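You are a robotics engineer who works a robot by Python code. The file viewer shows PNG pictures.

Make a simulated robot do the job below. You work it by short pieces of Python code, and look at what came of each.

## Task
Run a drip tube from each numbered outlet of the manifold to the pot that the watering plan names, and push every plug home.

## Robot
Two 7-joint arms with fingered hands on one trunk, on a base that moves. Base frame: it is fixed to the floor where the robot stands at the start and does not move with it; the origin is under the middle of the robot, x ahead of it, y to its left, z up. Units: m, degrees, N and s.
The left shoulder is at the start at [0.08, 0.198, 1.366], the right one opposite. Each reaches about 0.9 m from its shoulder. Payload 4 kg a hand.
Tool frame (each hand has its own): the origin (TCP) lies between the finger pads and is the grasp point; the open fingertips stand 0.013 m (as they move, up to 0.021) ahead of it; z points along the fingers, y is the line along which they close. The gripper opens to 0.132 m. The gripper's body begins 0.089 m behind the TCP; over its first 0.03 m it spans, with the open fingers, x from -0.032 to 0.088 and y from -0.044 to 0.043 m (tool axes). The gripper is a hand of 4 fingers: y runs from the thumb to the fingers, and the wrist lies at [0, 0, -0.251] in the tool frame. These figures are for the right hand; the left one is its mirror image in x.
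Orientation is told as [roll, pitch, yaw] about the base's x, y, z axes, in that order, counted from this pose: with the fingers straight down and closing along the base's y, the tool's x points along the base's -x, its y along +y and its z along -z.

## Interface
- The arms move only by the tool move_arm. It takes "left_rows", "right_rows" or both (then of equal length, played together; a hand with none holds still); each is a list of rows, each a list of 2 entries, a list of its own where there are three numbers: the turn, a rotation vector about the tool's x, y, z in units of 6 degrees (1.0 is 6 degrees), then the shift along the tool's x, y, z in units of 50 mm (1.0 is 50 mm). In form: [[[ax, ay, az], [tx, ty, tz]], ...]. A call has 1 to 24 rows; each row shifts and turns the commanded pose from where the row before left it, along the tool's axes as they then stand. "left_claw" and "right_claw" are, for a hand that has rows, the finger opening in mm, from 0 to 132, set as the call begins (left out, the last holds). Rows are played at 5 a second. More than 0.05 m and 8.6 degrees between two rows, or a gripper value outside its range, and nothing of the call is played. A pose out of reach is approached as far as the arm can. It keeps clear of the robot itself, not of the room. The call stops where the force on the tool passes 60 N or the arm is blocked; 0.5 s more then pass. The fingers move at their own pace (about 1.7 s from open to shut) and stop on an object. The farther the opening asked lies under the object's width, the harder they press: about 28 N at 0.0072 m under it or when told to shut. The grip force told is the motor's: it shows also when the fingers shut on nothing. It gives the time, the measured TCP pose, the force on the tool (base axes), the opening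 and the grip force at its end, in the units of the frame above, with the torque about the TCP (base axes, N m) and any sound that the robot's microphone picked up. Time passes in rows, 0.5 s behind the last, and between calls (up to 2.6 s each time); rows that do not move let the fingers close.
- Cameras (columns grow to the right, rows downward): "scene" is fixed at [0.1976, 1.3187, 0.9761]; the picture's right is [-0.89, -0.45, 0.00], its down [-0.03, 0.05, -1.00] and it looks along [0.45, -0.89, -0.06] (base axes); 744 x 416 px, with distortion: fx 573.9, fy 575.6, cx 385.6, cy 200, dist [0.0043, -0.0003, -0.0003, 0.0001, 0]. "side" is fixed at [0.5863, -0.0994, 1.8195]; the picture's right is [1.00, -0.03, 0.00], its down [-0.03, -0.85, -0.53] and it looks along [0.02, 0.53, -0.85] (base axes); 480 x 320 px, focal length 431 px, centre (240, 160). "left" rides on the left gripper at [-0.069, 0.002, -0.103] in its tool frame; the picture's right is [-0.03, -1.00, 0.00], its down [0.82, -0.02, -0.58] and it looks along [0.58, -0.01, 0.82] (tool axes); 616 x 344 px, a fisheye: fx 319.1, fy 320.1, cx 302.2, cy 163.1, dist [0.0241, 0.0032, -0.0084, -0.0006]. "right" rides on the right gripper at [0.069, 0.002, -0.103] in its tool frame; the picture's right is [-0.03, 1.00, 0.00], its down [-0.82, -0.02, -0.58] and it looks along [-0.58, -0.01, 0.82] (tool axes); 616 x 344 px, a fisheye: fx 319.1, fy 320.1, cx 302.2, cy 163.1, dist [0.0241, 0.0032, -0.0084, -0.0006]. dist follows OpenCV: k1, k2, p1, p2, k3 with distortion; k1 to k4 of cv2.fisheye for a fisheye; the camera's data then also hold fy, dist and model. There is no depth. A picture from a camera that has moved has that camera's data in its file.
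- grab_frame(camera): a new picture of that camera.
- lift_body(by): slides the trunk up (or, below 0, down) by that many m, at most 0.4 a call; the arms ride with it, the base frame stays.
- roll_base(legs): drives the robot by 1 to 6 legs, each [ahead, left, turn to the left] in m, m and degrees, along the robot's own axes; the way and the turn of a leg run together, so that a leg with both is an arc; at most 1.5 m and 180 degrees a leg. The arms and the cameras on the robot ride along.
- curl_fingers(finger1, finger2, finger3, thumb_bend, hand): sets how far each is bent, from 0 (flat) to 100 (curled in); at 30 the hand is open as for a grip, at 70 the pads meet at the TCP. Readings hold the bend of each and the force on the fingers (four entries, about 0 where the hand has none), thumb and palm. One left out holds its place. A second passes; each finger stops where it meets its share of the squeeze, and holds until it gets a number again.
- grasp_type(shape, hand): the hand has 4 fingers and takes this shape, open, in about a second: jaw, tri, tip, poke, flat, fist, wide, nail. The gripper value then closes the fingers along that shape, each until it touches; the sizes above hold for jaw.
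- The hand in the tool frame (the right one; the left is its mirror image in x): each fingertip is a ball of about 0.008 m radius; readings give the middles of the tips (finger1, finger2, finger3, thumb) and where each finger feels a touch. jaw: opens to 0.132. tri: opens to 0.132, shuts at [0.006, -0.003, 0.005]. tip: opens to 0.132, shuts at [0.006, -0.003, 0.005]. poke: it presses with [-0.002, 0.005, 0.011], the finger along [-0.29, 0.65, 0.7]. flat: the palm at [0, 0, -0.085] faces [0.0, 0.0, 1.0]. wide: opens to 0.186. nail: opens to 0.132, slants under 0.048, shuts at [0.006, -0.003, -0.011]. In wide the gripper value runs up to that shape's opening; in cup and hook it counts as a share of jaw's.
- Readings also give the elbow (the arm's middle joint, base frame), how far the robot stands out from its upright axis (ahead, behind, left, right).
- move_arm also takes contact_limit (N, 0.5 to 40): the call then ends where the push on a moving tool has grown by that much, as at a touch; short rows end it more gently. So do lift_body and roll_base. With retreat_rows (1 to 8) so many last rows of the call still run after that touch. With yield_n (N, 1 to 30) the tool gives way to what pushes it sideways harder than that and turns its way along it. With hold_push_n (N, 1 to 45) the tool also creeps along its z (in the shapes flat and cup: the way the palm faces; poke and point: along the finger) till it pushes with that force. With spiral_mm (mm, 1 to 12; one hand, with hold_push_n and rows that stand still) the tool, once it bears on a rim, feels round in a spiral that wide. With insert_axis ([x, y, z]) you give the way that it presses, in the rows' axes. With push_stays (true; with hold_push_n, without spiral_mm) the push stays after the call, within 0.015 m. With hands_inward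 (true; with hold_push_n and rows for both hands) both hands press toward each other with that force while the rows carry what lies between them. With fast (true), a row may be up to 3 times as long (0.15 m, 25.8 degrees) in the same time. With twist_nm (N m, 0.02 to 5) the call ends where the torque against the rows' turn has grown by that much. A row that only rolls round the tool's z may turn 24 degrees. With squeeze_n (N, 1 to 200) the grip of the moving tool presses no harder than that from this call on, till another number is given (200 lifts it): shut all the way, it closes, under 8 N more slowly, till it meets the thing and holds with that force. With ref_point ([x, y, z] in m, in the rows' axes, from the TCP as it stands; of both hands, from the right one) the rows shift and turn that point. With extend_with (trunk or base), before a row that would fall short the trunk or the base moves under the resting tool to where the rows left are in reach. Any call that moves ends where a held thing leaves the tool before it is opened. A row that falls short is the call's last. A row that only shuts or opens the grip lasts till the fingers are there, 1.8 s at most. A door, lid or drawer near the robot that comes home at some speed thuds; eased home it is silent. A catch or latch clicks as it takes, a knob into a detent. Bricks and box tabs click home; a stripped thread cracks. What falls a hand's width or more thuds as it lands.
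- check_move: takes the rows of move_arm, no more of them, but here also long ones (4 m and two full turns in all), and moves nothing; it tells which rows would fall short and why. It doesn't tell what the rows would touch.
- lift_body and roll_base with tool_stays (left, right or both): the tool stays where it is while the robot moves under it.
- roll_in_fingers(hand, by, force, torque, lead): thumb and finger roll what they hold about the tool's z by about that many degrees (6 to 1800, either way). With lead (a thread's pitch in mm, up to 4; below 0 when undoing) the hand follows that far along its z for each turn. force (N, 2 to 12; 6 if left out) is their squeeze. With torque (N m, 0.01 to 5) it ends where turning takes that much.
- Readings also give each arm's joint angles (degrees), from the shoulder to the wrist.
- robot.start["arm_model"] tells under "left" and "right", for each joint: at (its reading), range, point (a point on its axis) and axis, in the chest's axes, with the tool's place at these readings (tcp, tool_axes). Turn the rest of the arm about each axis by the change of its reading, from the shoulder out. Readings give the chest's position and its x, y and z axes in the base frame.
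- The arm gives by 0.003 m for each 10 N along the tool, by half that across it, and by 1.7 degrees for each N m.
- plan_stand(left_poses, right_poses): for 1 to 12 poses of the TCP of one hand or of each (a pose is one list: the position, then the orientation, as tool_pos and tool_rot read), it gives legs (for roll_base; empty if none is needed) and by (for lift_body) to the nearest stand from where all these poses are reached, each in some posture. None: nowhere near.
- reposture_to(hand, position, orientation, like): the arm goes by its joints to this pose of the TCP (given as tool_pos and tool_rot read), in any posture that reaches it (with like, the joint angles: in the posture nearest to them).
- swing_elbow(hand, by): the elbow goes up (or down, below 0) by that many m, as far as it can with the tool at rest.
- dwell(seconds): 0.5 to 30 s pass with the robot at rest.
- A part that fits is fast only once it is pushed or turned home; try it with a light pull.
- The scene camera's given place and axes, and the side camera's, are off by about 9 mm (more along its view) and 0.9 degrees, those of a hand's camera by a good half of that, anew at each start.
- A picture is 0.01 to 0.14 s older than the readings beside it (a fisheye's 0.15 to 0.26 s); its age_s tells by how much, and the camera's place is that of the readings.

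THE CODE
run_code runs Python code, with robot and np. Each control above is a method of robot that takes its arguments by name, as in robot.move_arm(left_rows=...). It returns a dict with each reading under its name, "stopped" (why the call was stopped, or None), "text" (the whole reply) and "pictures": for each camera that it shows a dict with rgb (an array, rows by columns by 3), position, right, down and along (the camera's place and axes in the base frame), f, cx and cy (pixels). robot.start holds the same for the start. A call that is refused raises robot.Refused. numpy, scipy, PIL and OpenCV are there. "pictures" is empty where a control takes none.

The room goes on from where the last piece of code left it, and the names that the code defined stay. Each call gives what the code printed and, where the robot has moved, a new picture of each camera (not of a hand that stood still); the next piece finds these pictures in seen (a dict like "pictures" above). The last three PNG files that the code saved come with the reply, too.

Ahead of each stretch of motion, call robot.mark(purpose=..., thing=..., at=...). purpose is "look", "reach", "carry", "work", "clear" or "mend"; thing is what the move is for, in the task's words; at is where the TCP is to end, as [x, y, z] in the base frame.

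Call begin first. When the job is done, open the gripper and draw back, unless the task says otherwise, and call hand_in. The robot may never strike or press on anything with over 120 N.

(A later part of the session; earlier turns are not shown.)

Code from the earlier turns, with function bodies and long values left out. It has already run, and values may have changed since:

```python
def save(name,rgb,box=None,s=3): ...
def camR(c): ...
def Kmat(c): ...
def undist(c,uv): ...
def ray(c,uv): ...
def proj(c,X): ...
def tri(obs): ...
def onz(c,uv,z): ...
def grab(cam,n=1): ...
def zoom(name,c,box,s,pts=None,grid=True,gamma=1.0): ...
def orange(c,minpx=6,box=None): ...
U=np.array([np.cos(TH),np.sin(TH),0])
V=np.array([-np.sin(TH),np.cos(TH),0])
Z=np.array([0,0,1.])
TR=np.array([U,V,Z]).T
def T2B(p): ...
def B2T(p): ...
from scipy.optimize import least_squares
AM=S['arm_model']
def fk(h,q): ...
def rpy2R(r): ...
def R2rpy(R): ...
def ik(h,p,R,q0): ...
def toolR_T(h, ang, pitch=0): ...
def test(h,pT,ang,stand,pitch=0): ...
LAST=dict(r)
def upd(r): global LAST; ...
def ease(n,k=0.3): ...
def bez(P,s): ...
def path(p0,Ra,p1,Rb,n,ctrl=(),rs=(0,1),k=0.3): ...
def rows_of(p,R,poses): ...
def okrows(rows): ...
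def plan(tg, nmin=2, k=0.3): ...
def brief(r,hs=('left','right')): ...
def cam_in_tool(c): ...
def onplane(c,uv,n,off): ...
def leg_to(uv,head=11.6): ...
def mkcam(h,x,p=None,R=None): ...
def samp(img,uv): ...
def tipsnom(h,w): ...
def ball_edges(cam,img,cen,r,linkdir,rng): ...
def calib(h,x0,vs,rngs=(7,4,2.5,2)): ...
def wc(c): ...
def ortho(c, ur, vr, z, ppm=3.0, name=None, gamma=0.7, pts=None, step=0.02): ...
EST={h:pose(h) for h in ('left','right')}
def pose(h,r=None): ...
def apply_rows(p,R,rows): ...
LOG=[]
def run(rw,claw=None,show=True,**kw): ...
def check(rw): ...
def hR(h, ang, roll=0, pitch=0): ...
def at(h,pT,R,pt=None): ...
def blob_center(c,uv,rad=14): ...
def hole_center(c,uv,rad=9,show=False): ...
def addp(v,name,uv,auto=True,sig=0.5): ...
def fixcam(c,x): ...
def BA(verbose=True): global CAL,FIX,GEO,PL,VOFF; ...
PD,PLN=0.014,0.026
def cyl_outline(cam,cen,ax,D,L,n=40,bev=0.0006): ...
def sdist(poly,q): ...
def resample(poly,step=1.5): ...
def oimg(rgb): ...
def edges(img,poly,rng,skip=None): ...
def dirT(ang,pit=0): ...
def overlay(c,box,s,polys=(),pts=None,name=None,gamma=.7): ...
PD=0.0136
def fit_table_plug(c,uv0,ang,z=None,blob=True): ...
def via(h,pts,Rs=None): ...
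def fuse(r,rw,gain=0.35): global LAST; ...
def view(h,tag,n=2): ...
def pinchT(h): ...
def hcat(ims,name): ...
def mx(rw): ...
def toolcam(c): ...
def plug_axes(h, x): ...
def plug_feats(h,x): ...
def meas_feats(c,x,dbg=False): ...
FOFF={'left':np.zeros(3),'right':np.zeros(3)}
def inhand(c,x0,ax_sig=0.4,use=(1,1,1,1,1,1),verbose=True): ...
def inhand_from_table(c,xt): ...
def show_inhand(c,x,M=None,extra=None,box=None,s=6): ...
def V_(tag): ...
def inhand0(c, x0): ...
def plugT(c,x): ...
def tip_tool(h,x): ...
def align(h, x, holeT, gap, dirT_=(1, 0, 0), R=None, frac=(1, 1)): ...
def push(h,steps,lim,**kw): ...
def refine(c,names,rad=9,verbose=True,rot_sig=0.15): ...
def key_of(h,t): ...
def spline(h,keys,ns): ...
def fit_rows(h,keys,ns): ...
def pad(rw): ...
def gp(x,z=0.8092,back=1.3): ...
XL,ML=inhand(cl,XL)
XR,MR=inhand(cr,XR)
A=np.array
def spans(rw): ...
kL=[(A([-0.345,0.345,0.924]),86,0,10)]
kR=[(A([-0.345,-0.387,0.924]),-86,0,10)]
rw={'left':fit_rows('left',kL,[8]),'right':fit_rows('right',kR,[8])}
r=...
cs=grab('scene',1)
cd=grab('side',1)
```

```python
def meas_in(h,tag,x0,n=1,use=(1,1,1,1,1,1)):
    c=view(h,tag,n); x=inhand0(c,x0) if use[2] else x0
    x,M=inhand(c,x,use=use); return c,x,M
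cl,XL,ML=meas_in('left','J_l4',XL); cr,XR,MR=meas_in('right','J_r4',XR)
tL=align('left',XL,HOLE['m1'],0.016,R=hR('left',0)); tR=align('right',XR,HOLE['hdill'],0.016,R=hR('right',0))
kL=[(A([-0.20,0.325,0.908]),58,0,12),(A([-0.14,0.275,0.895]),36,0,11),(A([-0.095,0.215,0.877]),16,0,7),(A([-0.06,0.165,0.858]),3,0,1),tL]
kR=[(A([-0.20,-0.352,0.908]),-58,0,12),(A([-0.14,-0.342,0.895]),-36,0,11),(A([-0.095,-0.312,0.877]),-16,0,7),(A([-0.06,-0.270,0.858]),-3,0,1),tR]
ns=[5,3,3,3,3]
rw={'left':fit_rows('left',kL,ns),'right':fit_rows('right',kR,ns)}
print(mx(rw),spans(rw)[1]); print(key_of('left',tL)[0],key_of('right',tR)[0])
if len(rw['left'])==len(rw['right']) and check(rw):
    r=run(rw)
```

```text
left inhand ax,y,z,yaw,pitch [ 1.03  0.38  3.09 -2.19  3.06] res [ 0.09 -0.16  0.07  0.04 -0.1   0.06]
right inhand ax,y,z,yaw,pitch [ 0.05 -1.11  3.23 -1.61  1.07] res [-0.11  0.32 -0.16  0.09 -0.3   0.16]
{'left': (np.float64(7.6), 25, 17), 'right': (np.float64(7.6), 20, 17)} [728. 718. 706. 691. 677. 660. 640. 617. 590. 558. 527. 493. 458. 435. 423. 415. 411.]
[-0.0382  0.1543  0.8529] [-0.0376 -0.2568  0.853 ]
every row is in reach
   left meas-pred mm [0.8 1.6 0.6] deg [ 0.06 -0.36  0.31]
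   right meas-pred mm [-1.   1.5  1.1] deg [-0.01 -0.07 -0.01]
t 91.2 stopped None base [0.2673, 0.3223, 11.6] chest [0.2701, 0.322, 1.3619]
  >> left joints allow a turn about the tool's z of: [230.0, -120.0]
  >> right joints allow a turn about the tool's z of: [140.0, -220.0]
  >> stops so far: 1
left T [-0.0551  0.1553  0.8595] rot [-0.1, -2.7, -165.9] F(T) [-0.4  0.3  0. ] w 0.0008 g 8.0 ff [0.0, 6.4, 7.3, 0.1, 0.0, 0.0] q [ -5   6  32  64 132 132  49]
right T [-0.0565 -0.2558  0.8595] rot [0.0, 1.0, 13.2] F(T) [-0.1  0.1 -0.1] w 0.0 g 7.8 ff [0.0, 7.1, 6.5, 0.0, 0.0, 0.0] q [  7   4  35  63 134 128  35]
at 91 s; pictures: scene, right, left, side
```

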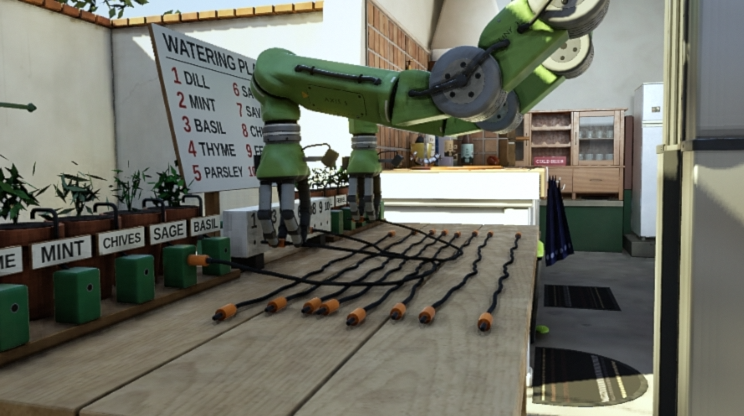

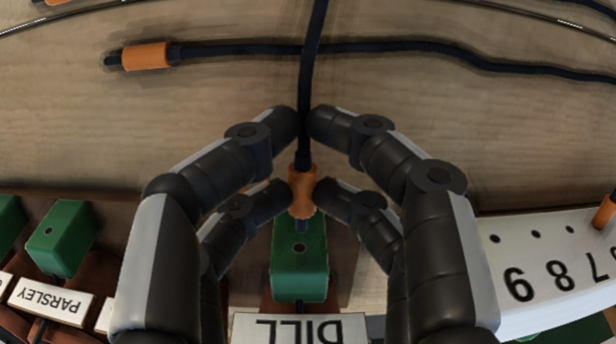

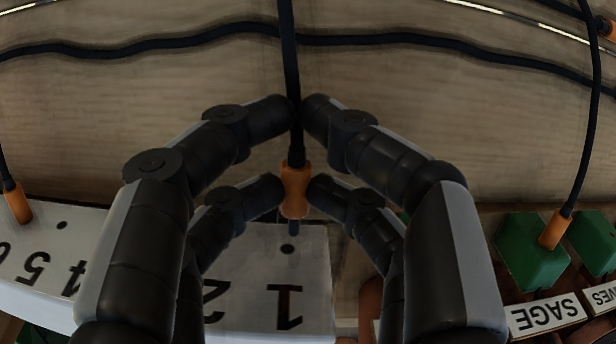

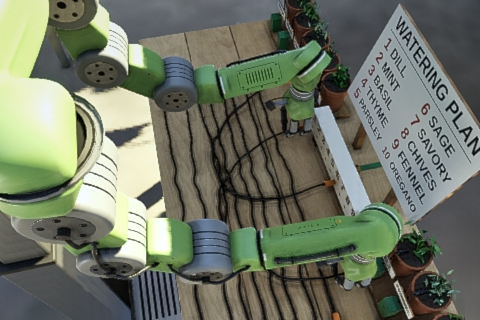

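```python
def aim(h,name,x0,tag,n=2):
    c,x,M=meas_in(h,tag,x0,n)
    q=proj(wc(c),T2B(HOLE[name])); hc,a=hole_center(c,q,9)
    Hs=B2T(onplane(wc(c),hc,U,T2B(HOLE[name])@U))
    tip,d=plugT(c,x)
    print(h,name,'hole seen',np.round(Hs*1000,1),'model',np.round(HOLE[name]*1000,1),'area',round(a),'ball',np.round(tip*1000,1),'dir',np.round(np.degrees([np.arctan2(d[1],d[0]),np.arcsin(d[2])]),1))
    return c,x,M,hc,Hs,tip,d
aL=aim('left','m1',XL,'J_l5'); aR=aim('right','hdill',XR,'J_r5')
hcat([show_inhand(aL[0],aL[1],aL[2],[aL[3]]),show_inhand(aR[0],aR[1],aR[2],[aR[3]])],'a.png')
for e in LOG[-60:]:
    if e[1]: print(e[0],list(e[1]),len(list(e[1].values())[0]),e[2].get('stopped'))
```

```text
left inhand ax,y,z,yaw,pitch [  1.11  -0.22   8.74  -5.56 -13.1 ] res [-0.17  1.62 -0.26  0.12 -3.06  0.32]
left m1 hole seen [  4.7 153.  848.3] model [  4.7 154.7 849.8] area 102 ball [-12.3 153.3 837.2] dir [ -3.3 -16. ]
right inhand ax,y,z,yaw,pitch [-0.02 -1.15  4.11 -1.48 -0.64] res [ 0.18 -0.8   0.21  0.07 -0.21  0.12]
right hdill hole seen [   4.4 -258.7  849.1] model [   4.4 -257.9  849.8] area 66 ball [ -12.  -257.4  848.6] dir [ 0.1 -1.7]
11.5 ['right', 'left'] 12 None
13.0 ['right'] 5 None
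13.7 ['right'] 1 None
15.5 ['right'] 5 None
17.2 ['left'] 6 None
19.1 ['left'] 7 None
20.2 ['left', 'right'] 7 stopped in row 3 (left hand): the held thing left the tool; the commanded pose is now the measured one
21.6 ['left'] 4 None
22.7 ['left'] 2 None
24.1 ['left'] 4 None
26.9 ['left'] 8 None
31.0 ['left', 'right'] 12 None
34.8 ['left', 'right'] 16 None
37.4 ['right'] 4 None
39.0 ['right'] 6 None
40.3 ['right'] 5 None
42.0 ['right'] 6 None
43.5 ['right'] 6 None
45.4 ['right'] 7 None
46.8 ['right'] 4 None
47.8 ['right'] 3 None
50.5 ['right', 'left'] 6 None
52.1 ['left'] 2 None
52.9 ['left'] 2 None
54.8 ['left'] 5 None
58.7 ['left'] 17 None
60.4 ['left'] 7 None
62.6 ['left'] 9 None
63.5 ['left'] 2 None
67.9 ['left', 'right'] 18 None
70.5 ['left', 'right'] 6 None
72.6 ['right', 'left'] 7 None
76.8 ['right', 'left'] 18 None
78.1 ['right', 'left'] 4 None
80.2 ['left', 'right'] 5 None
83.2 ['left', 'right'] 12 None
85.6 ['left', 'right'] 8 stopped in row 6 (right hand): the arm was blocked (hand on something outside); the commanded pose is now the measured one
91.2 ['left', 'right'] 17 None
at 91 s; pictures: a.png
```

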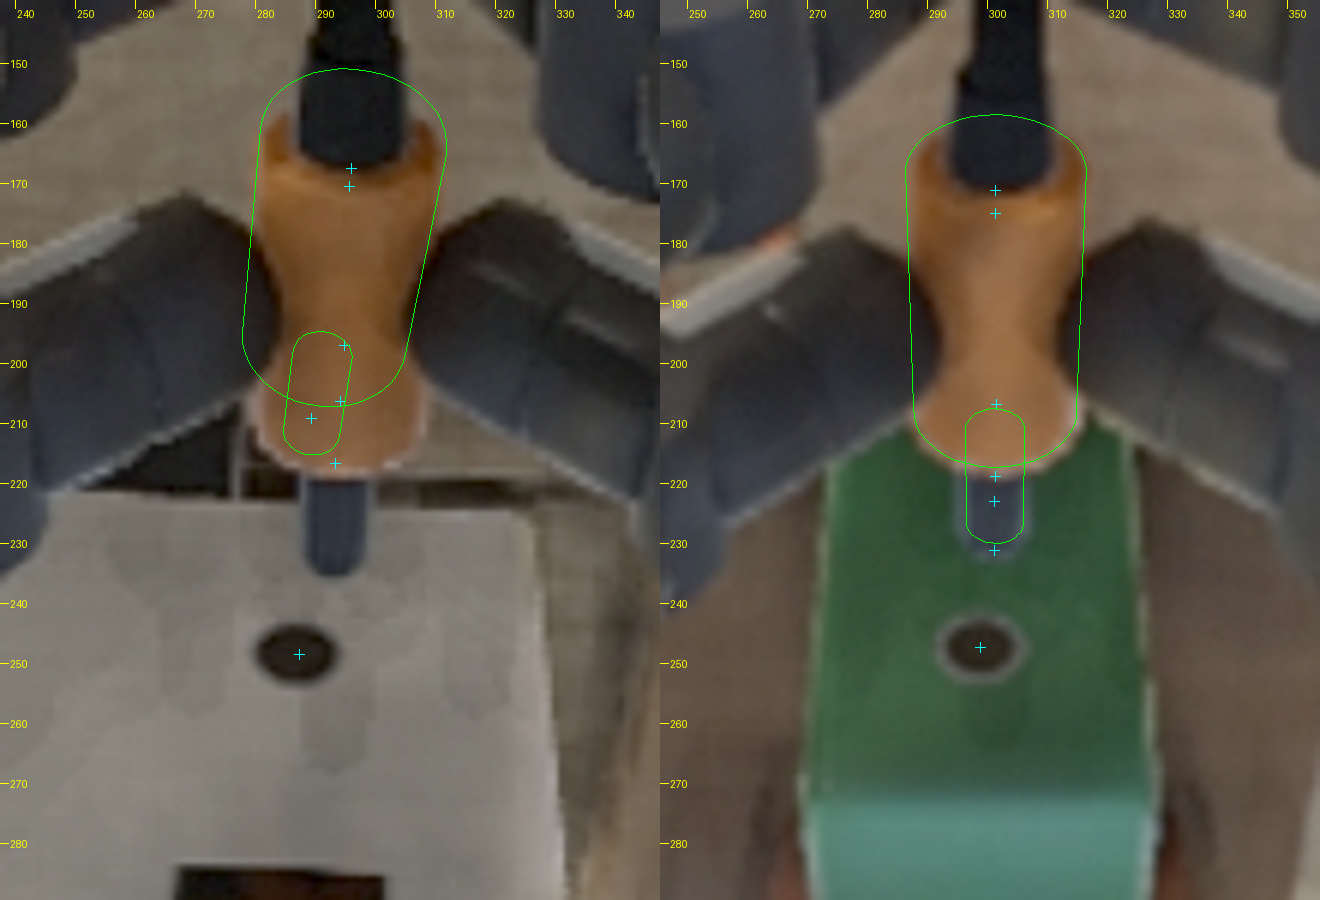

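```python
def fit_in(c,x0,use=(1,1,1,1,1,1)):
    best=None; starts=[np.array(x0,float)]
    try: starts.append(inhand0(c,x0))
    except Exception as e: pass
    starts+= [np.array(x0)+[0,0,dz,0,dp] for dz,dp in ((1,-3),(-1,3))]
    for s in starts:
        x,M=inhand(c,s,use=use,verbose=False)
        # second pass keeps the priors of the known pose
        h=c['h']; M,a,b=meas_feats(c,x)
        def f(y):
            E=plug_feats(h,y)-M
            return np.r_[(E[:3]@a+FOFF[h])/0.35*np.array(use[:3]),E[3:]@b/0.35*np.array(use[3:]),(y[0]-x0[0])/0.4,(y[4]-x0[4])/5,(y[3]-x0[3])/8]
        o=least_squares(f,x,loss='soft_l1')
        if best is None or o.cost<best[0]: best=(o.cost,o.x,M,o.fun)
    print(c['h'],'inhand',np.round(best[1],2),'res',np.round(best[3][:6]*.35,2))
    return best[1],best[2]
def meas_in(h,tag,x0,n=1,use=(1,1,1,1,1,1)):
    c=view(h,tag,n); x,M=fit_in(c,x0,use); return c,x,M
aL=aim('left','m1',XL,'J_l5',3); aR=aim('right','hdill',XR,'J_r5',3)
hcat([show_inhand(aL[0],aL[1],aL[2],[aL[3]]),show_inhand(aR[0],aR[1],aR[2],[aR[3]])],'a.png')
print(FOFF)
for e in LOG[-22:-8]:
    if e[1]:
        h=list(e[1])[0]; print(e[0],h,np.round(np.cumsum([np.array(b)*50 for a,b in e[1][h]],0),1).tolist(),np.round(np.array(e[2][h+'_contact_force'])@TR,1),B2T(np.array(e[2][h+'_tool_pos'])))
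```

```text
left inhand [ 1.1   0.32  3.05 -1.65  3.69] res [-0.14  0.37 -0.16 -0.02  0.07 -0.04]
left m1 hole seen [  4.7 153.  848.3] model [  4.7 154.7 849.8] area 102 ball [-11.  155.6 850.4] dir [0.6 0.8]
right inhand [-0.01 -1.07  4.13 -1.64 -0.53] res [ 0.16 -0.79  0.23  0.11 -0.45  0.21]
right hdill hole seen [   4.4 -258.7  849.1] model [   4.4 -257.9  849.8] area 67 ball [ -12.  -257.3  848.6] dir [-0.  -1.6]
{'left': array([-0.2, -0.4,  1. ]), 'right': array([-0.2, -0.4,  1. ])}
43.5 right [[-1.5, 0.0, -0.0], [-3.0, 0.0, -0.0], [-4.5, 0.0, -0.0], [-6.0, 0.0, -0.0], [-7.5, 0.0, -0.0], [-9.0, 0.0, -0.0]] [-11.   -2.2   1.4] [-0.0321 -0.0243  0.8541]
45.4 right [[-0.0, -0.4, -0.9], [-0.0, -0.8, -1.8], [-0.0, -0.8, -1.8], [-1.0, -0.8, -1.8], [-2.0, -0.8, -1.8], [-3.0, -0.8, -1.8], [-4.0, -0.8, -1.8]] [-15.3  -2.5   1.5] [-0.0294 -0.0244  0.8546]
46.8 right [[-1.0, -0.2, -0.5], [-2.0, -0.5, -1.0], [-3.0, -0.5, -1.0], [-4.0, -0.5, -1.0]] [-13.6  -1.6   0.6] [-0.0258 -0.0264  0.8549]
47.8 right [[3.0, -0.0, 0.9], [6.5, -0.0, 2.0], [9.0, -0.0, 2.2]] [ 3.1 -1.2 -1.5] [-0.0259 -0.0251  0.8546]
50.5 right [[-1.0, 0.0, -0.0], [-1.0, 0.0, -0.0], [0.0, -0.0, -6.0], [6.0, -0.0, -22.0], [18.0, -0.1, -40.0], [30.0, -0.1, -50.0]] [ 0.1 -0.  -0.7] [-0.0598 -0.0255  0.9051]
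52.1 left [[0, 0, 0], [0, 0, 0]] [0.4 0.  0.4] [-0.1604  0.4974  0.8146]
52.9 left [[0.1, 0.0, 0.6], [0.2, 0.1, 1.2]] [ 0.5 -0.6  1.1] [-0.1583  0.4978  0.8136]
54.8 left [[0, 0, 0], [0, 0, 0], [0, 0, 0], [0, 0, 0], [0, 0, 0]] [-1.   0.8  5.3] [-0.1609  0.4985  0.8168]
58.7 left [[-1.6, 0.5, -11.9], [-5.9, 1.9, -32.0], [-11.8, 4.0, -52.8], [-18.5, 6.8, -66.7], [-28.4, 12.1, -74.4], [-42.5, 21.9, -81.5], [-57.4, 35.8, -87.6], [-70.3, 52.4, -92.4], [-78.8, 69.7, -95.5], [-81.9, 84.4, -96.7], [-80.4, 97.7, -94.0], [-75.2, 111.7, -87.1], [-66.9, 124.8, -77.7], [-56.8, 135.7, -67.4], [-46.7, 143.6, -57.8], [-38.6, 148.1, -50.4], [-34.5, 149.5, -46.8]] [-0.2  0.  -0.6] [-0.0573  0.3315  0.8605]
60.4 left [[4.2, 0.5, -0.3], [8.2, 1.1, -0.6], [11.7, 1.0, -0.8], [14.7, 0.8, -1.0], [17.2, 0.7, -1.1], [19.7, 0.6, -1.2], [22.2, 0.5, -1.4]] [-2.8  0.4  0.5] [-0.0359  0.3298  0.8581]
62.6 left [[0.0, 0.0, 0.0], [0.0, 0.0, 0.0], [2.0, -0.1, -0.4], [4.5, -0.2, -0.9], [6.9, -0.3, -1.4], [9.4, -0.4, -1.9], [11.9, -0.5, -2.4], [13.9, -0.5, -2.8], [15.8, -0.6, -3.2]] [-13.4   1.2  -0.2] [-0.0255  0.3295  0.8596]
63.5 left [[-3.4, 0.1, 1.2], [-6.4, 0.3, 2.3]] [-4.5  1.   1.1] [-0.0259  0.3293  0.8597]
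67.9 left [[0.0, 0.0, 0.0], [-3.0, 0.9, -8.5], [-7.8, 1.9, -18.4], [-13.8, -0.3, -23.3], [-21.9, -7.4, -27.8], [-30.0, -18.6, -31.7], [-36.2, -32.8, -34.9], [-39.3, -48.2, -37.4], [-38.6, -62.8, -38.9], [-34.4, -74.1, -39.5], [-27.2, -83.7, -38.2], [-17.1, -93.3, -34.6], [-4.9, -101.7, -29.6], [8.6, -108.2, -23.8], [21.8, -112.4, -17.9], [33.4, -114.3, -12.6], [41.9, -114.7, -8.5], [45.8, -114.2, -6.5]] [0.  0.5 0.1] [-0.0825  0.4921  0.8659]
at 91 s; pictures: a.png
```

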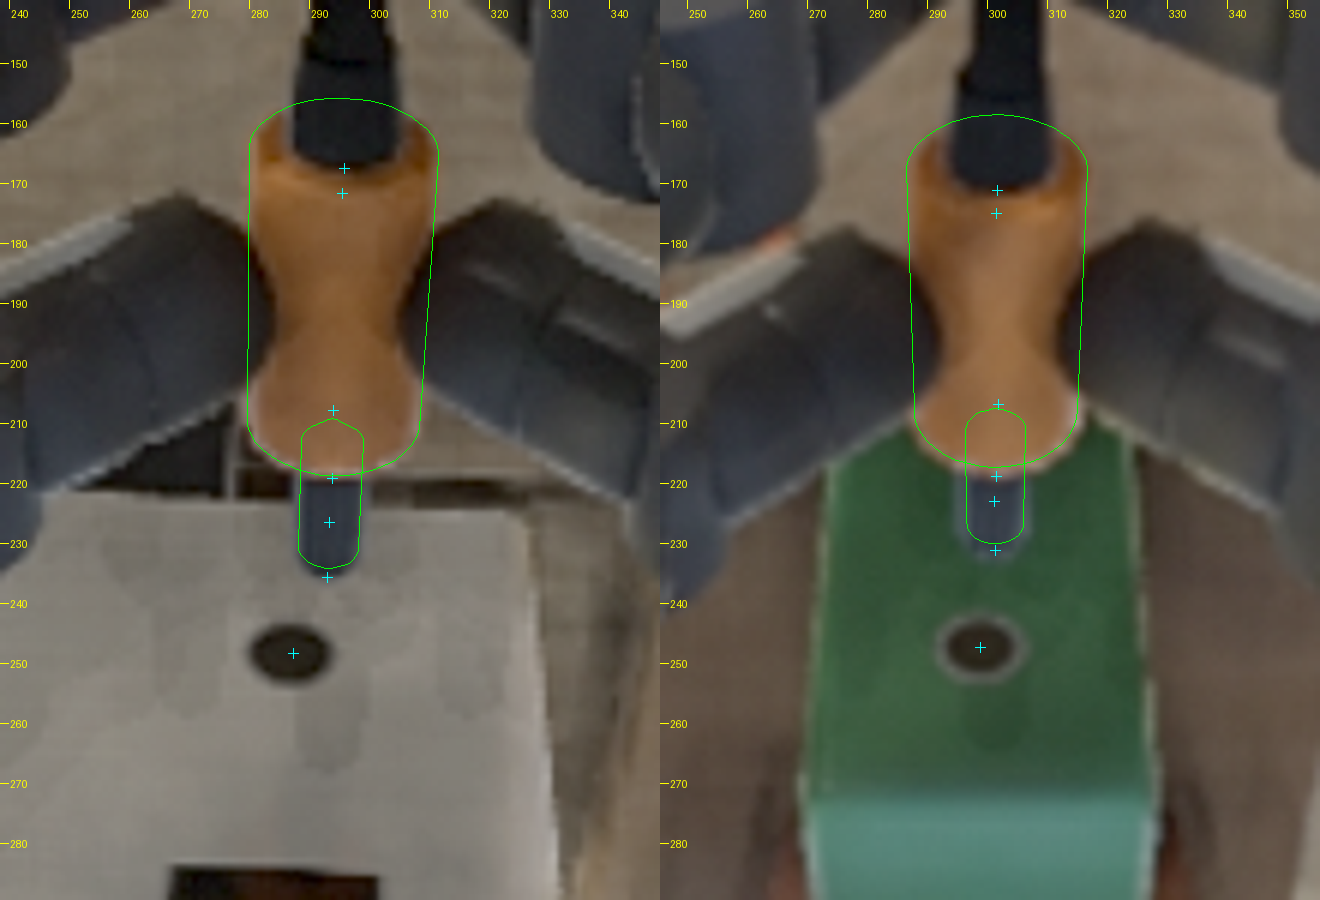

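```python
XL=aL[1]; XR,_=fit_in(aR[0],XR,(1,1,0,1,1,0)); tipR,dR=plugT(aR[0],XR); print(tipR,dR)
def slide_rows(h,tip,Hs,Hm,depth=0.005,wz=0.6):
    # correction in v,z over the first 9 mm, then straight in
    dv=Hs[1]-tip[1]; dz=(wz*Hs[2]+(1-wz)*Hm[2])-tip[2]; du=Hm[0]+depth-tip[0]
    p,R=EST[h]; fr=[(0.19,.5),(0.38,.9),(0.53,1),(0.66,1),(0.78,1),(0.89,1),(1,1)]
    print(h,'du,dv,dz',np.round(np.array([du,dv,dz])*1000,1))
    return rows_of(p,R,[(p+U*du*a+(V*dv+Z*dz)*b,R) for a,b in fr])
robot.mark(purpose='work',thing='plugs into outlet 1 and the DILL pot',at=T2B([-0.026,0.153,0.858]).tolist())
rw={'left':slide_rows('left',aL[5],aL[4],HOLE['m1']),'right':slide_rows('right',tipR,aR[4],HOLE['hdill'])}
r=run(rw,contact_limit=8)
cl,XL2,ML=meas_in('left','J_l6',XL,1,(1,1,0,1,1,0)); cr,XR2,MR=meas_in('right','J_r6',XR,1,(1,1,0,1,1,0))
print(plugT(cl,XL2),plugT(cr,XR2))
hcat([show_inhand(cl,XL2,ML),show_inhand(cr,XR2,MR)],'a.png')
```

```text
right inhand [ 0.05 -1.06  3.82 -1.43  1.18] res [ 0. -0.  0.  0. -0.  0.]
[-0.0119 -0.2572  0.8497] [1.     0.0031 0.0024]
left du,dv,dz [20.6 -2.6 -1.5]
right du,dv,dz [21.4 -1.5 -0.3]
   left meas-pred mm [-2.6 -0.3  1.2] deg [ 0.03 -0.13  0.3 ]
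   right meas-pred mm [-3.   0.4  1.4] deg [ 0.19 -0.04  0.09]
t 93.0 stopped None base [0.2672, 0.3223, 11.6] chest [0.269, 0.3225, 1.3613]
  >> left joints allow a turn about the tool's z of: [230.0, -120.0]
  >> right joints allow a turn about the tool's z of: [130.0, -220.0]
  >> stops so far: 1
left T [-0.0375  0.1513  0.8588] rot [-0.1, -2.8, -165.8] F(T) [-3.3  0.3  1. ] w 0.0008 g 8.1 ff [0.1, 6.4, 8.3, 0.0, 0.1, 0.0] q [ -5  12  28  60 134 129  51]
right T [-0.0375 -0.2578  0.8598] rot [0.2, 1.0, 13.3] F(T) [-4.6  1.3  0.9] w 0.0 g 8.0 ff [0.0, 8.2, 6.3, 0.0, 0.1, 0.0] q [  7  10  32  58 135 126  37]
left inhand [ 1.1   0.54  3.25 -0.96  3.47] res [-0.  0.  0.  0. -0.  0.]
right inhand [ 0.05 -0.81  4.29 -0.99  1.11] res [-0.  0.  0.  0. -0.  0.]
(array([0.0071, 0.1535, 0.8499]), array([0.9995, 0.0285, 0.0117])) (array([ 0.0064, -0.2578,  0.8502]), array([0.9999, 0.0123, 0.0019]))
at 93 s; pictures: scene, right, left, side, a.png
```

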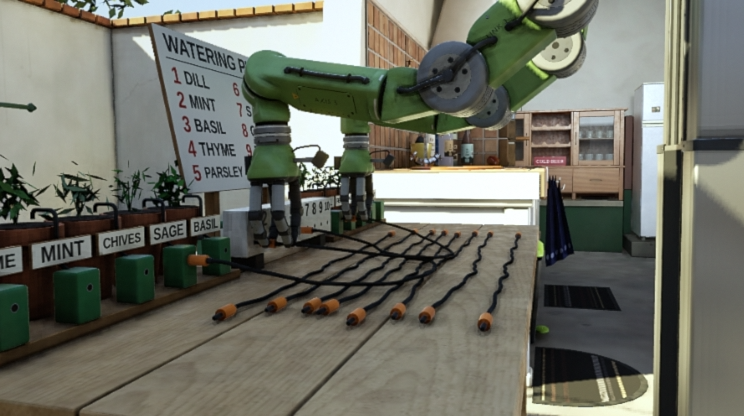

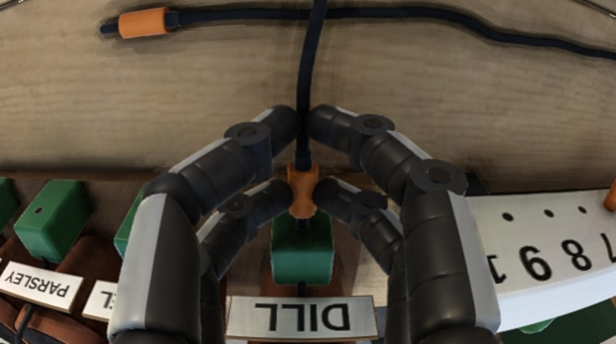

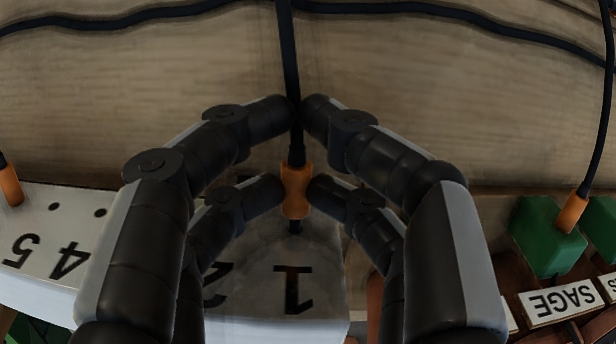

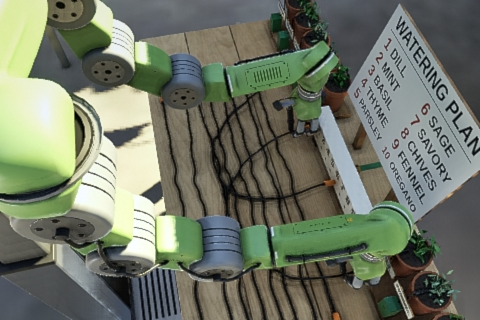

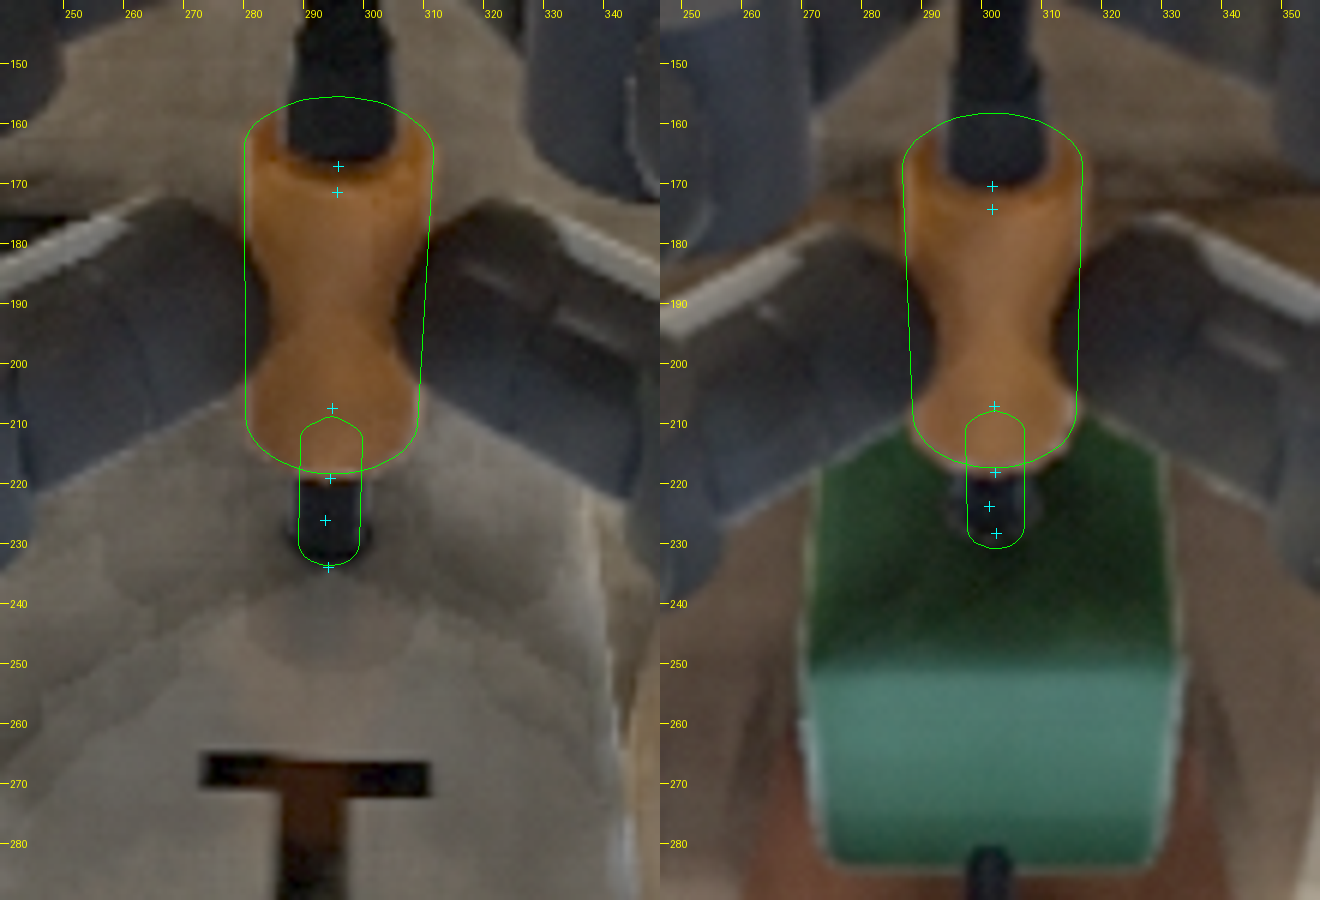

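```python
def push_rows(h,steps,zs=0.15):
    p,R=EST[h]; return rows_of(p,R,[(p+(U+Z*zs)*a/1000,R) for a in steps])
st=[0.5,2,4.5,7,9.5,12,14.5,17,19]
r=run({'left':push_rows('left',st,0.12),'right':push_rows('right',st,0.10)},contact_limit=22,squeeze_n=19)
cl,XL2,ML=meas_in('left','J_l7',XL,1,(1,1,0,1,1,0)); cr,XR2,MR=meas_in('right','J_r7',XR,1,(1,1,0,1,1,0))
print(plugT(cl,XL2),plugT(cr,XR2))
hcat([show_inhand(cl,XL2,ML),show_inhand(cr,XR2,MR)],'a.png')
```

```text
left meas-pred mm [-9.5  0.3  0.4] deg [ 0.13 -0.03 -0.31]
   right meas-pred mm [-5.3  0.6  4. ] deg [ 0.2  -0.34 -0.01]
t 95.3 stopped None base [0.2671, 0.3223, 11.6] chest [0.2643, 0.322, 1.3616]
  >> left joints allow a turn about the tool's z of: [230.0, -120.0]
  >> right joints allow a turn about the tool's z of: [130.0, -220.0]
  >> heard: snap
  >> stops so far: 1
left T [-0.0255  0.1519  0.8603] rot [-0.2, -2.9, -166.4] F(T) [-17.1   1.1   1.1] w 0.0 g 5.0 ff [0.0, 13.3, 11.6, 0.1, 0.0, 0.1] q [ -5  16  26  56 135 127  52]
right T [-0.0207 -0.2576  0.8643] rot [0.2, 0.7, 13.2] F(T) [-8.2  0.7  4.8] w 0.0 g 5.1 ff [0.1, 5.9, 8.3, 0.0, 0.0, 0.0] q [  6  14  29  55 137 124  38]
left inhand [1.1  2.04 7.23 0.73 4.08] res [ 0.   -0.   -0.    0.01 -0.01 -0.  ]
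right inhand [ 0.01 -0.87 15.28 -0.65 10.29] res [ 0.06 -0.05  0.   -0.    0.   -0.  ]
(array([0.0189, 0.1559, 0.8477]), array([0.9987, 0.0473, 0.0207])) (array([ 0.0227, -0.2575,  0.8481]), array([0.9859, 0.0158, 0.1666]))
at 95 s; pictures: scene, right, left, side, a.png
```

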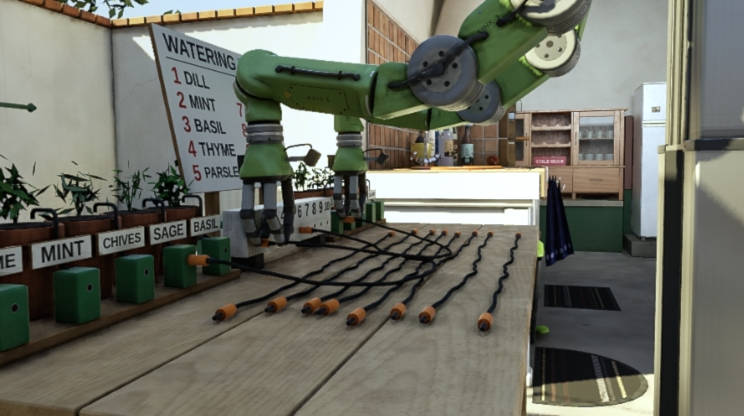

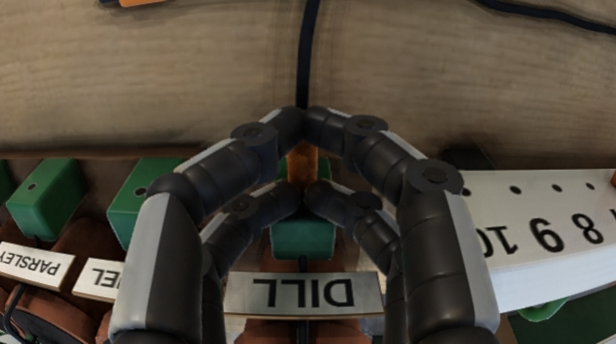

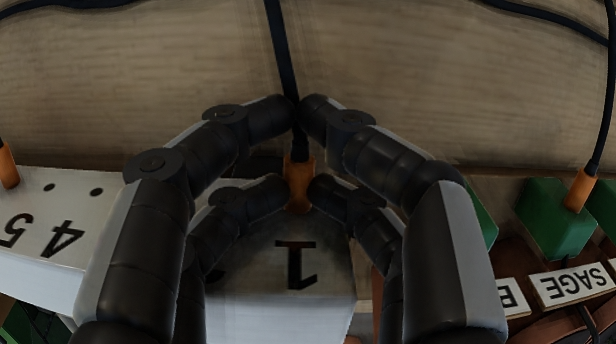

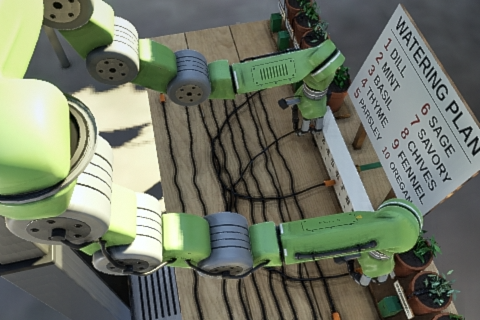

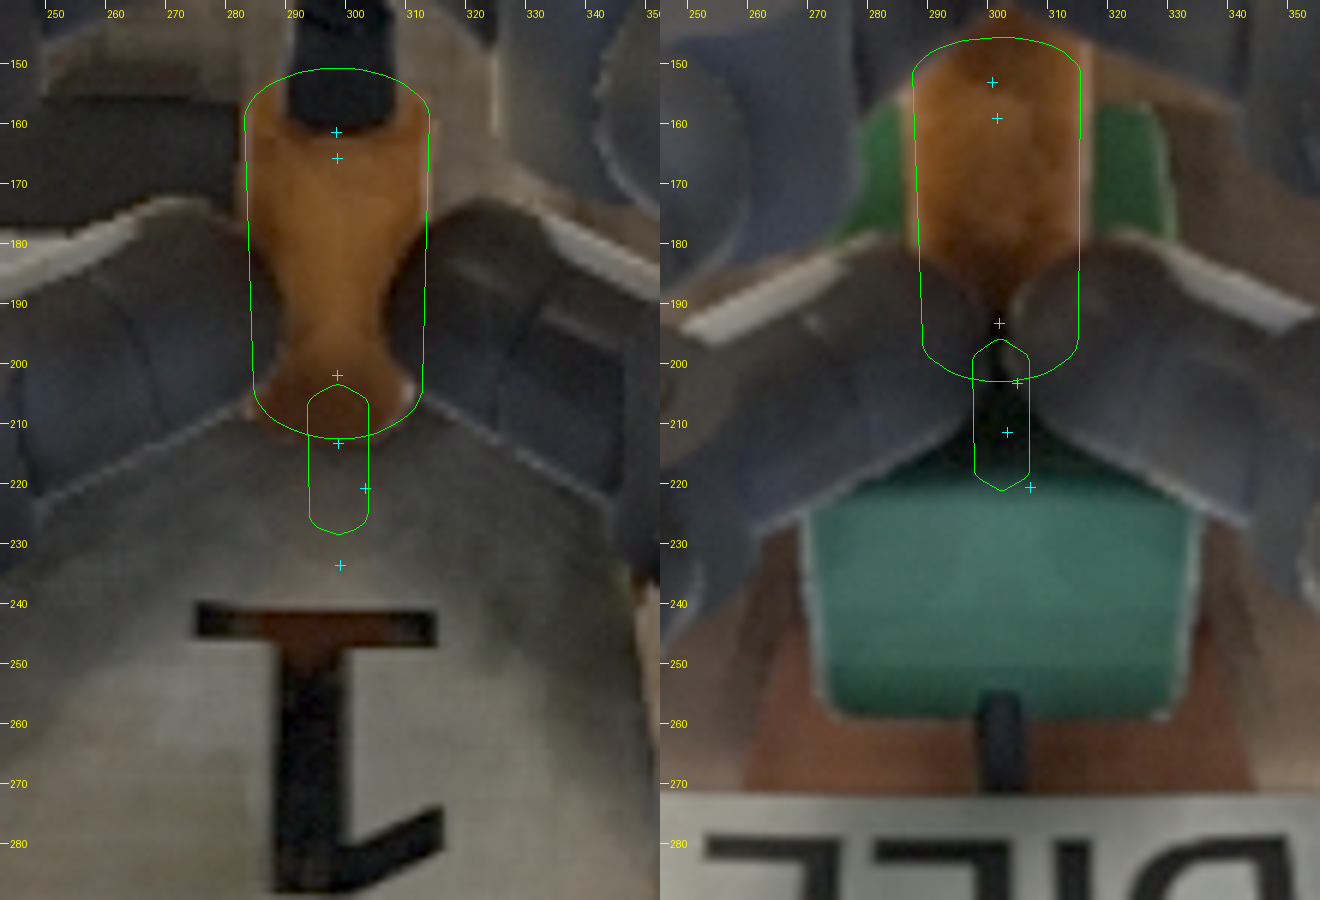

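```python
cl=view('left','J_l8',3); cr=view('right','J_r8',3)
for c,pts in ((cl,[((298.7,213.4),0.8568),((298.5,161.4),0.8536)]),):
    for q,z in pts: print(B2T(onz(wc(c),np.array(q),z)))
def plug_in_hole(name,gap): 
    return T2B(HOLE[name]-[gap+0.013,0,0])
ims=[]
for c,n in ((cl,'m1'),(cr,'hdill')):
    cam=wc(c); polys=[cyl_outline(cam,plug_in_hole(n,0),U,PD,PLN)]
    ims.append(overlay(c,(245,120,355,280),6,polys,gamma=.5))
hcat(ims,'a.png')
cs=grab('scene',4); zoom('b.png',cs,(230,190,390,260),9,gamma=.6)
print(LAST['left_fingertips'],LAST['right_fingertips'],LAST['left_touch'],LAST['right_touch'])
```

```text
[0.0035 0.1551 0.8568]
[-0.0222  0.1539  0.8536]
[[-0.0178, 0.0076, 0.0057], [0.0181, 0.0093, 0.0039], [0.0185, -0.0135, 0.005], [-0.019, -0.0076, 0.0063]] [[0.017, 0.0056, 0.0045], [-0.018, 0.0081, 0.0041], [-0.0182, -0.0086, 0.0039], [0.0188, -0.0054, 0.005]] [None, [0.0189, 0.0039, 0.0061], [0.0183, -0.0082, 0.0068], None] [None, [-0.0192, 0.0078, 0.0085], [-0.0223, -0.0109, 0.0057], None]
at 95 s; pictures: a.png, b.png
```

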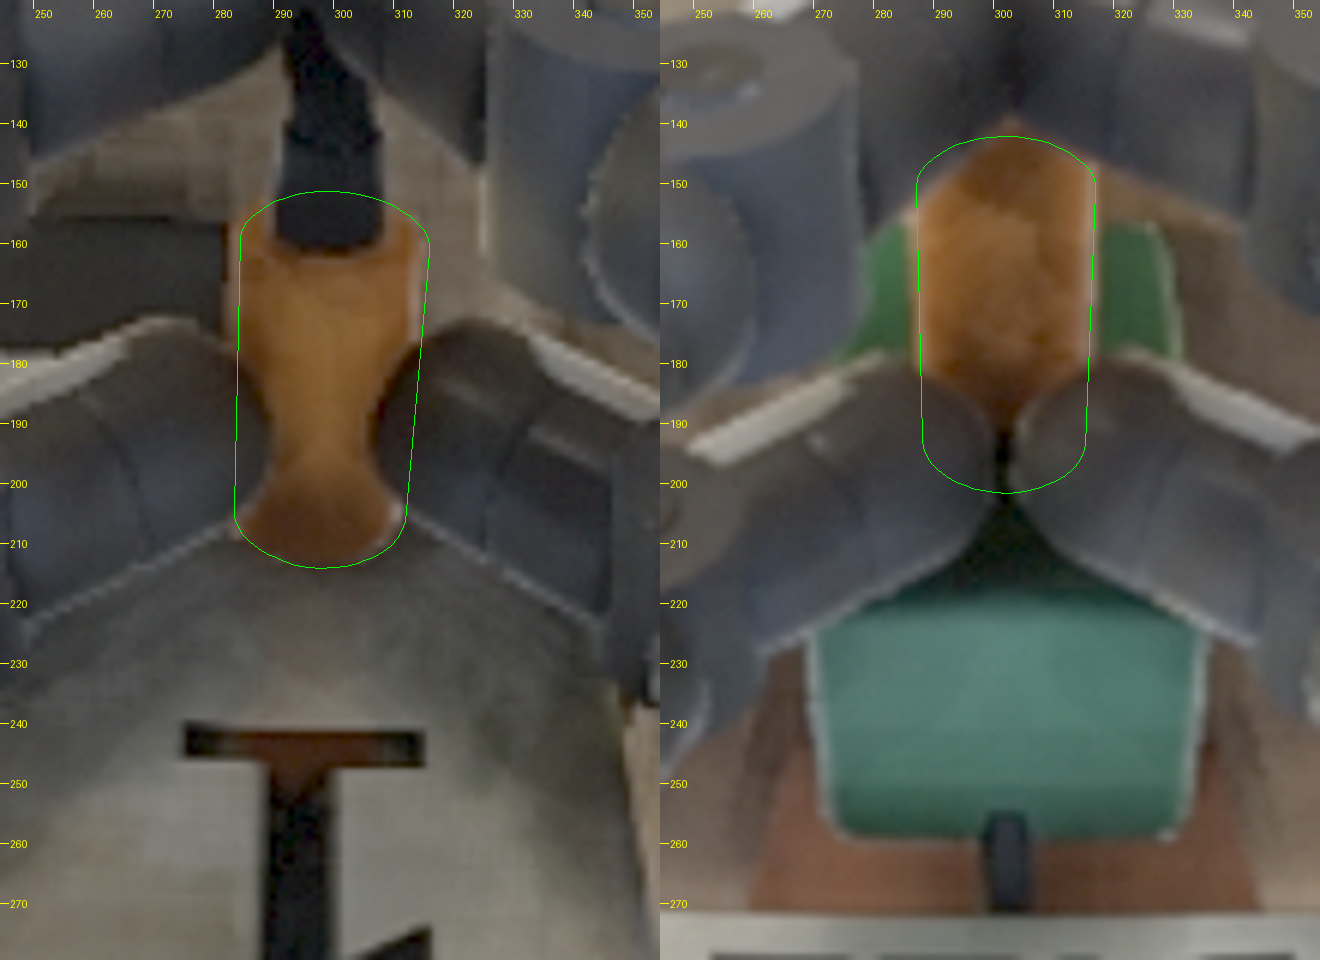

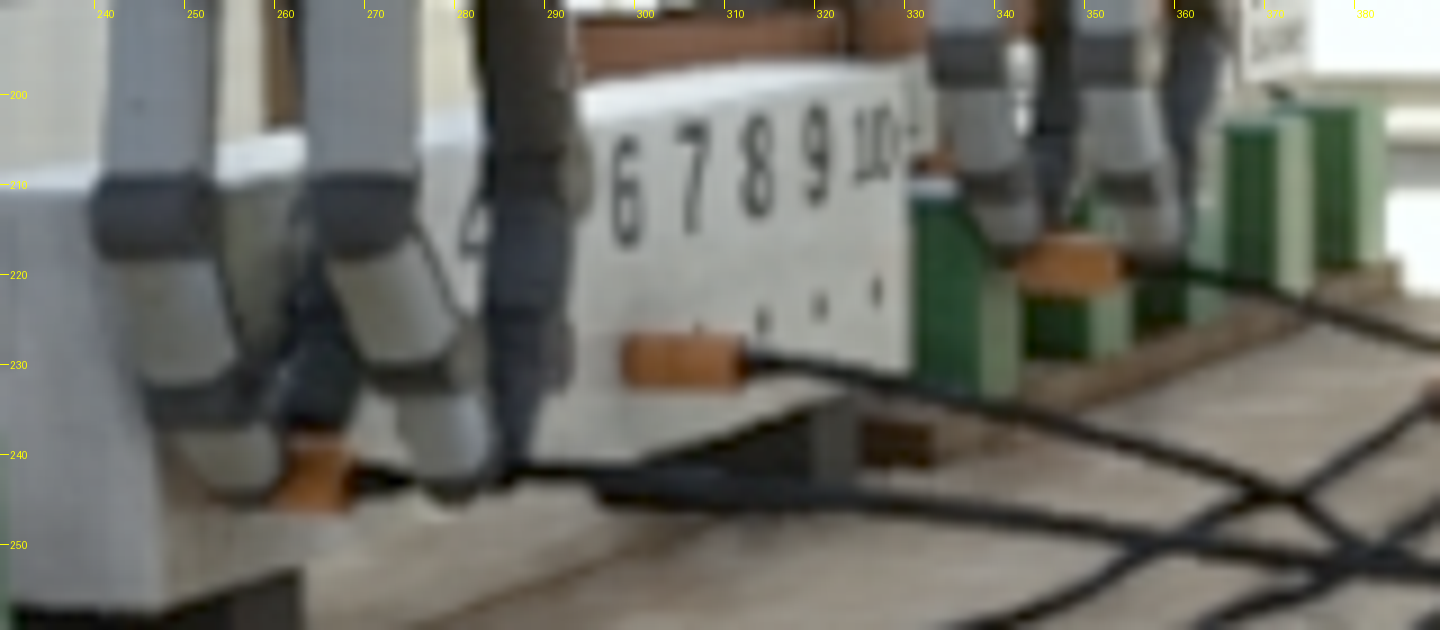

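```python
robot.mark(purpose='mend',thing='plug at the DILL pot',at=T2B([-0.036,-0.258,0.855]).tolist())
def rel_rows(h,pts):
    p,R=EST[h]; return rows_of(p,R,[(p+TR@np.array(q)/1000,R) for q in pts])
r=run({'left':rel_rows('left',[(-4.5,0,-0.5),(-8.5,0,-1)]),'right':rel_rows('right',[(-4,0,1),(-8,0,2)])},squeeze_n=8)
RR=EST['right'][1]
rw={'right':via('right',[at('right',A([-0.008,-0.258,0.860]),RR),at('right',A([-0.014,-0.258,0.860]),RR),at('right',A([-0.018,-0.2581,0.857]),RR),at('right',A([-0.0185,-0.2582,0.853]),RR),at('right',A([-0.0185,-0.2582,0.8505]),RR)]),
    'left':rel_rows('left',[(0,0,0),(-1,0,2),(-4,0,12),(-10,0,28),(-20,0,42)])}
r=run(rw,claw=dict(left=22,right=21))
cl=view('left','J_l9',1); cr=view('right','J_r9',2)
ims=[]
for c,n in ((cl,'m1'),(cr,'hdill')):
    cam=wc(c); polys=[cyl_outline(cam,plug_in_hole(n,0),U,PD,PLN)]
    ims.append(overlay(c,(245,120,355,280),6,polys,gamma=.5))
hcat(ims,'a.png')
```

```text
left meas-pred mm [-1.2  0.4  1.5] deg [ 0.14 -0.33 -0.21]
   right meas-pred mm [ 1.  -0.1  2.2] deg [-0.   -0.24 -0.01]
t 96.2 stopped None base [0.2677, 0.3224, 11.6] chest [0.2701, 0.323, 1.3617]
  >> left joints allow a turn about the tool's z of: [230.0, -120.0]
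  >> right joints allow a turn about the tool's z of: [130.0, -220.0]
  >> stops so far: 1
left T [-0.0257  0.152   0.8604] rot [-0.2, -2.6, -166.3] F(T) [-4.3  0.1  3.1] w 0.0 g 6.1 ff [0.0, 8.8, 8.6, 0.0, 0.1, 0.0] q [ -5  14  27  58 135 128  52]
right T [-0.0225 -0.2584  0.8645] rot [0.0, 0.8, 13.2] F(T) [1.9 0.4 2.7] w 0.0 g 5.1 ff [0.0, 3.1, 3.2, 0.1, 0.0, 0.0] q [  7  13  31  56 136 125  38]
   left meas-pred mm [-2.   0.6 -0.6] deg [ 0.13 -0.13 -0.01]
   right meas-pred mm [-0.3 -0.2  2.8] deg [-0.01 -0.14 -0.01]
t 99.2 stopped None base [0.2673, 0.3223, 11.6] chest [0.2706, 0.3229, 1.3617]
  >> left joints allow a turn about the tool's z of: [230.0, -140.0]
  >> right joints allow a turn about the tool's z of: [140.0, -220.0]
  >> stops so far: 1
right T [-0.0367 -0.2589  0.8586] rot [0.0, 0.9, 13.2] F(T) [-0.4  0.8 -0.1] w 0.0215 g 0.2 ff [0.0, 0.0, 0.1, 0.0, 0.1, 0.0] q [  7   9  32  59 136 126  37]
left T [-0.0464  0.1522  0.9003] rot [-0.2, -2.8, -166.1] F(T) [ 0.1 -0.8 -0.2] w 0.0232 g 0.0 ff [0.0, 0.0, 0.1, 0.1, 0.0, 0.1] q [ -5   7  37  62 126 141  43]
at 99 s; pictures: scene, right, left, side, a.png
```

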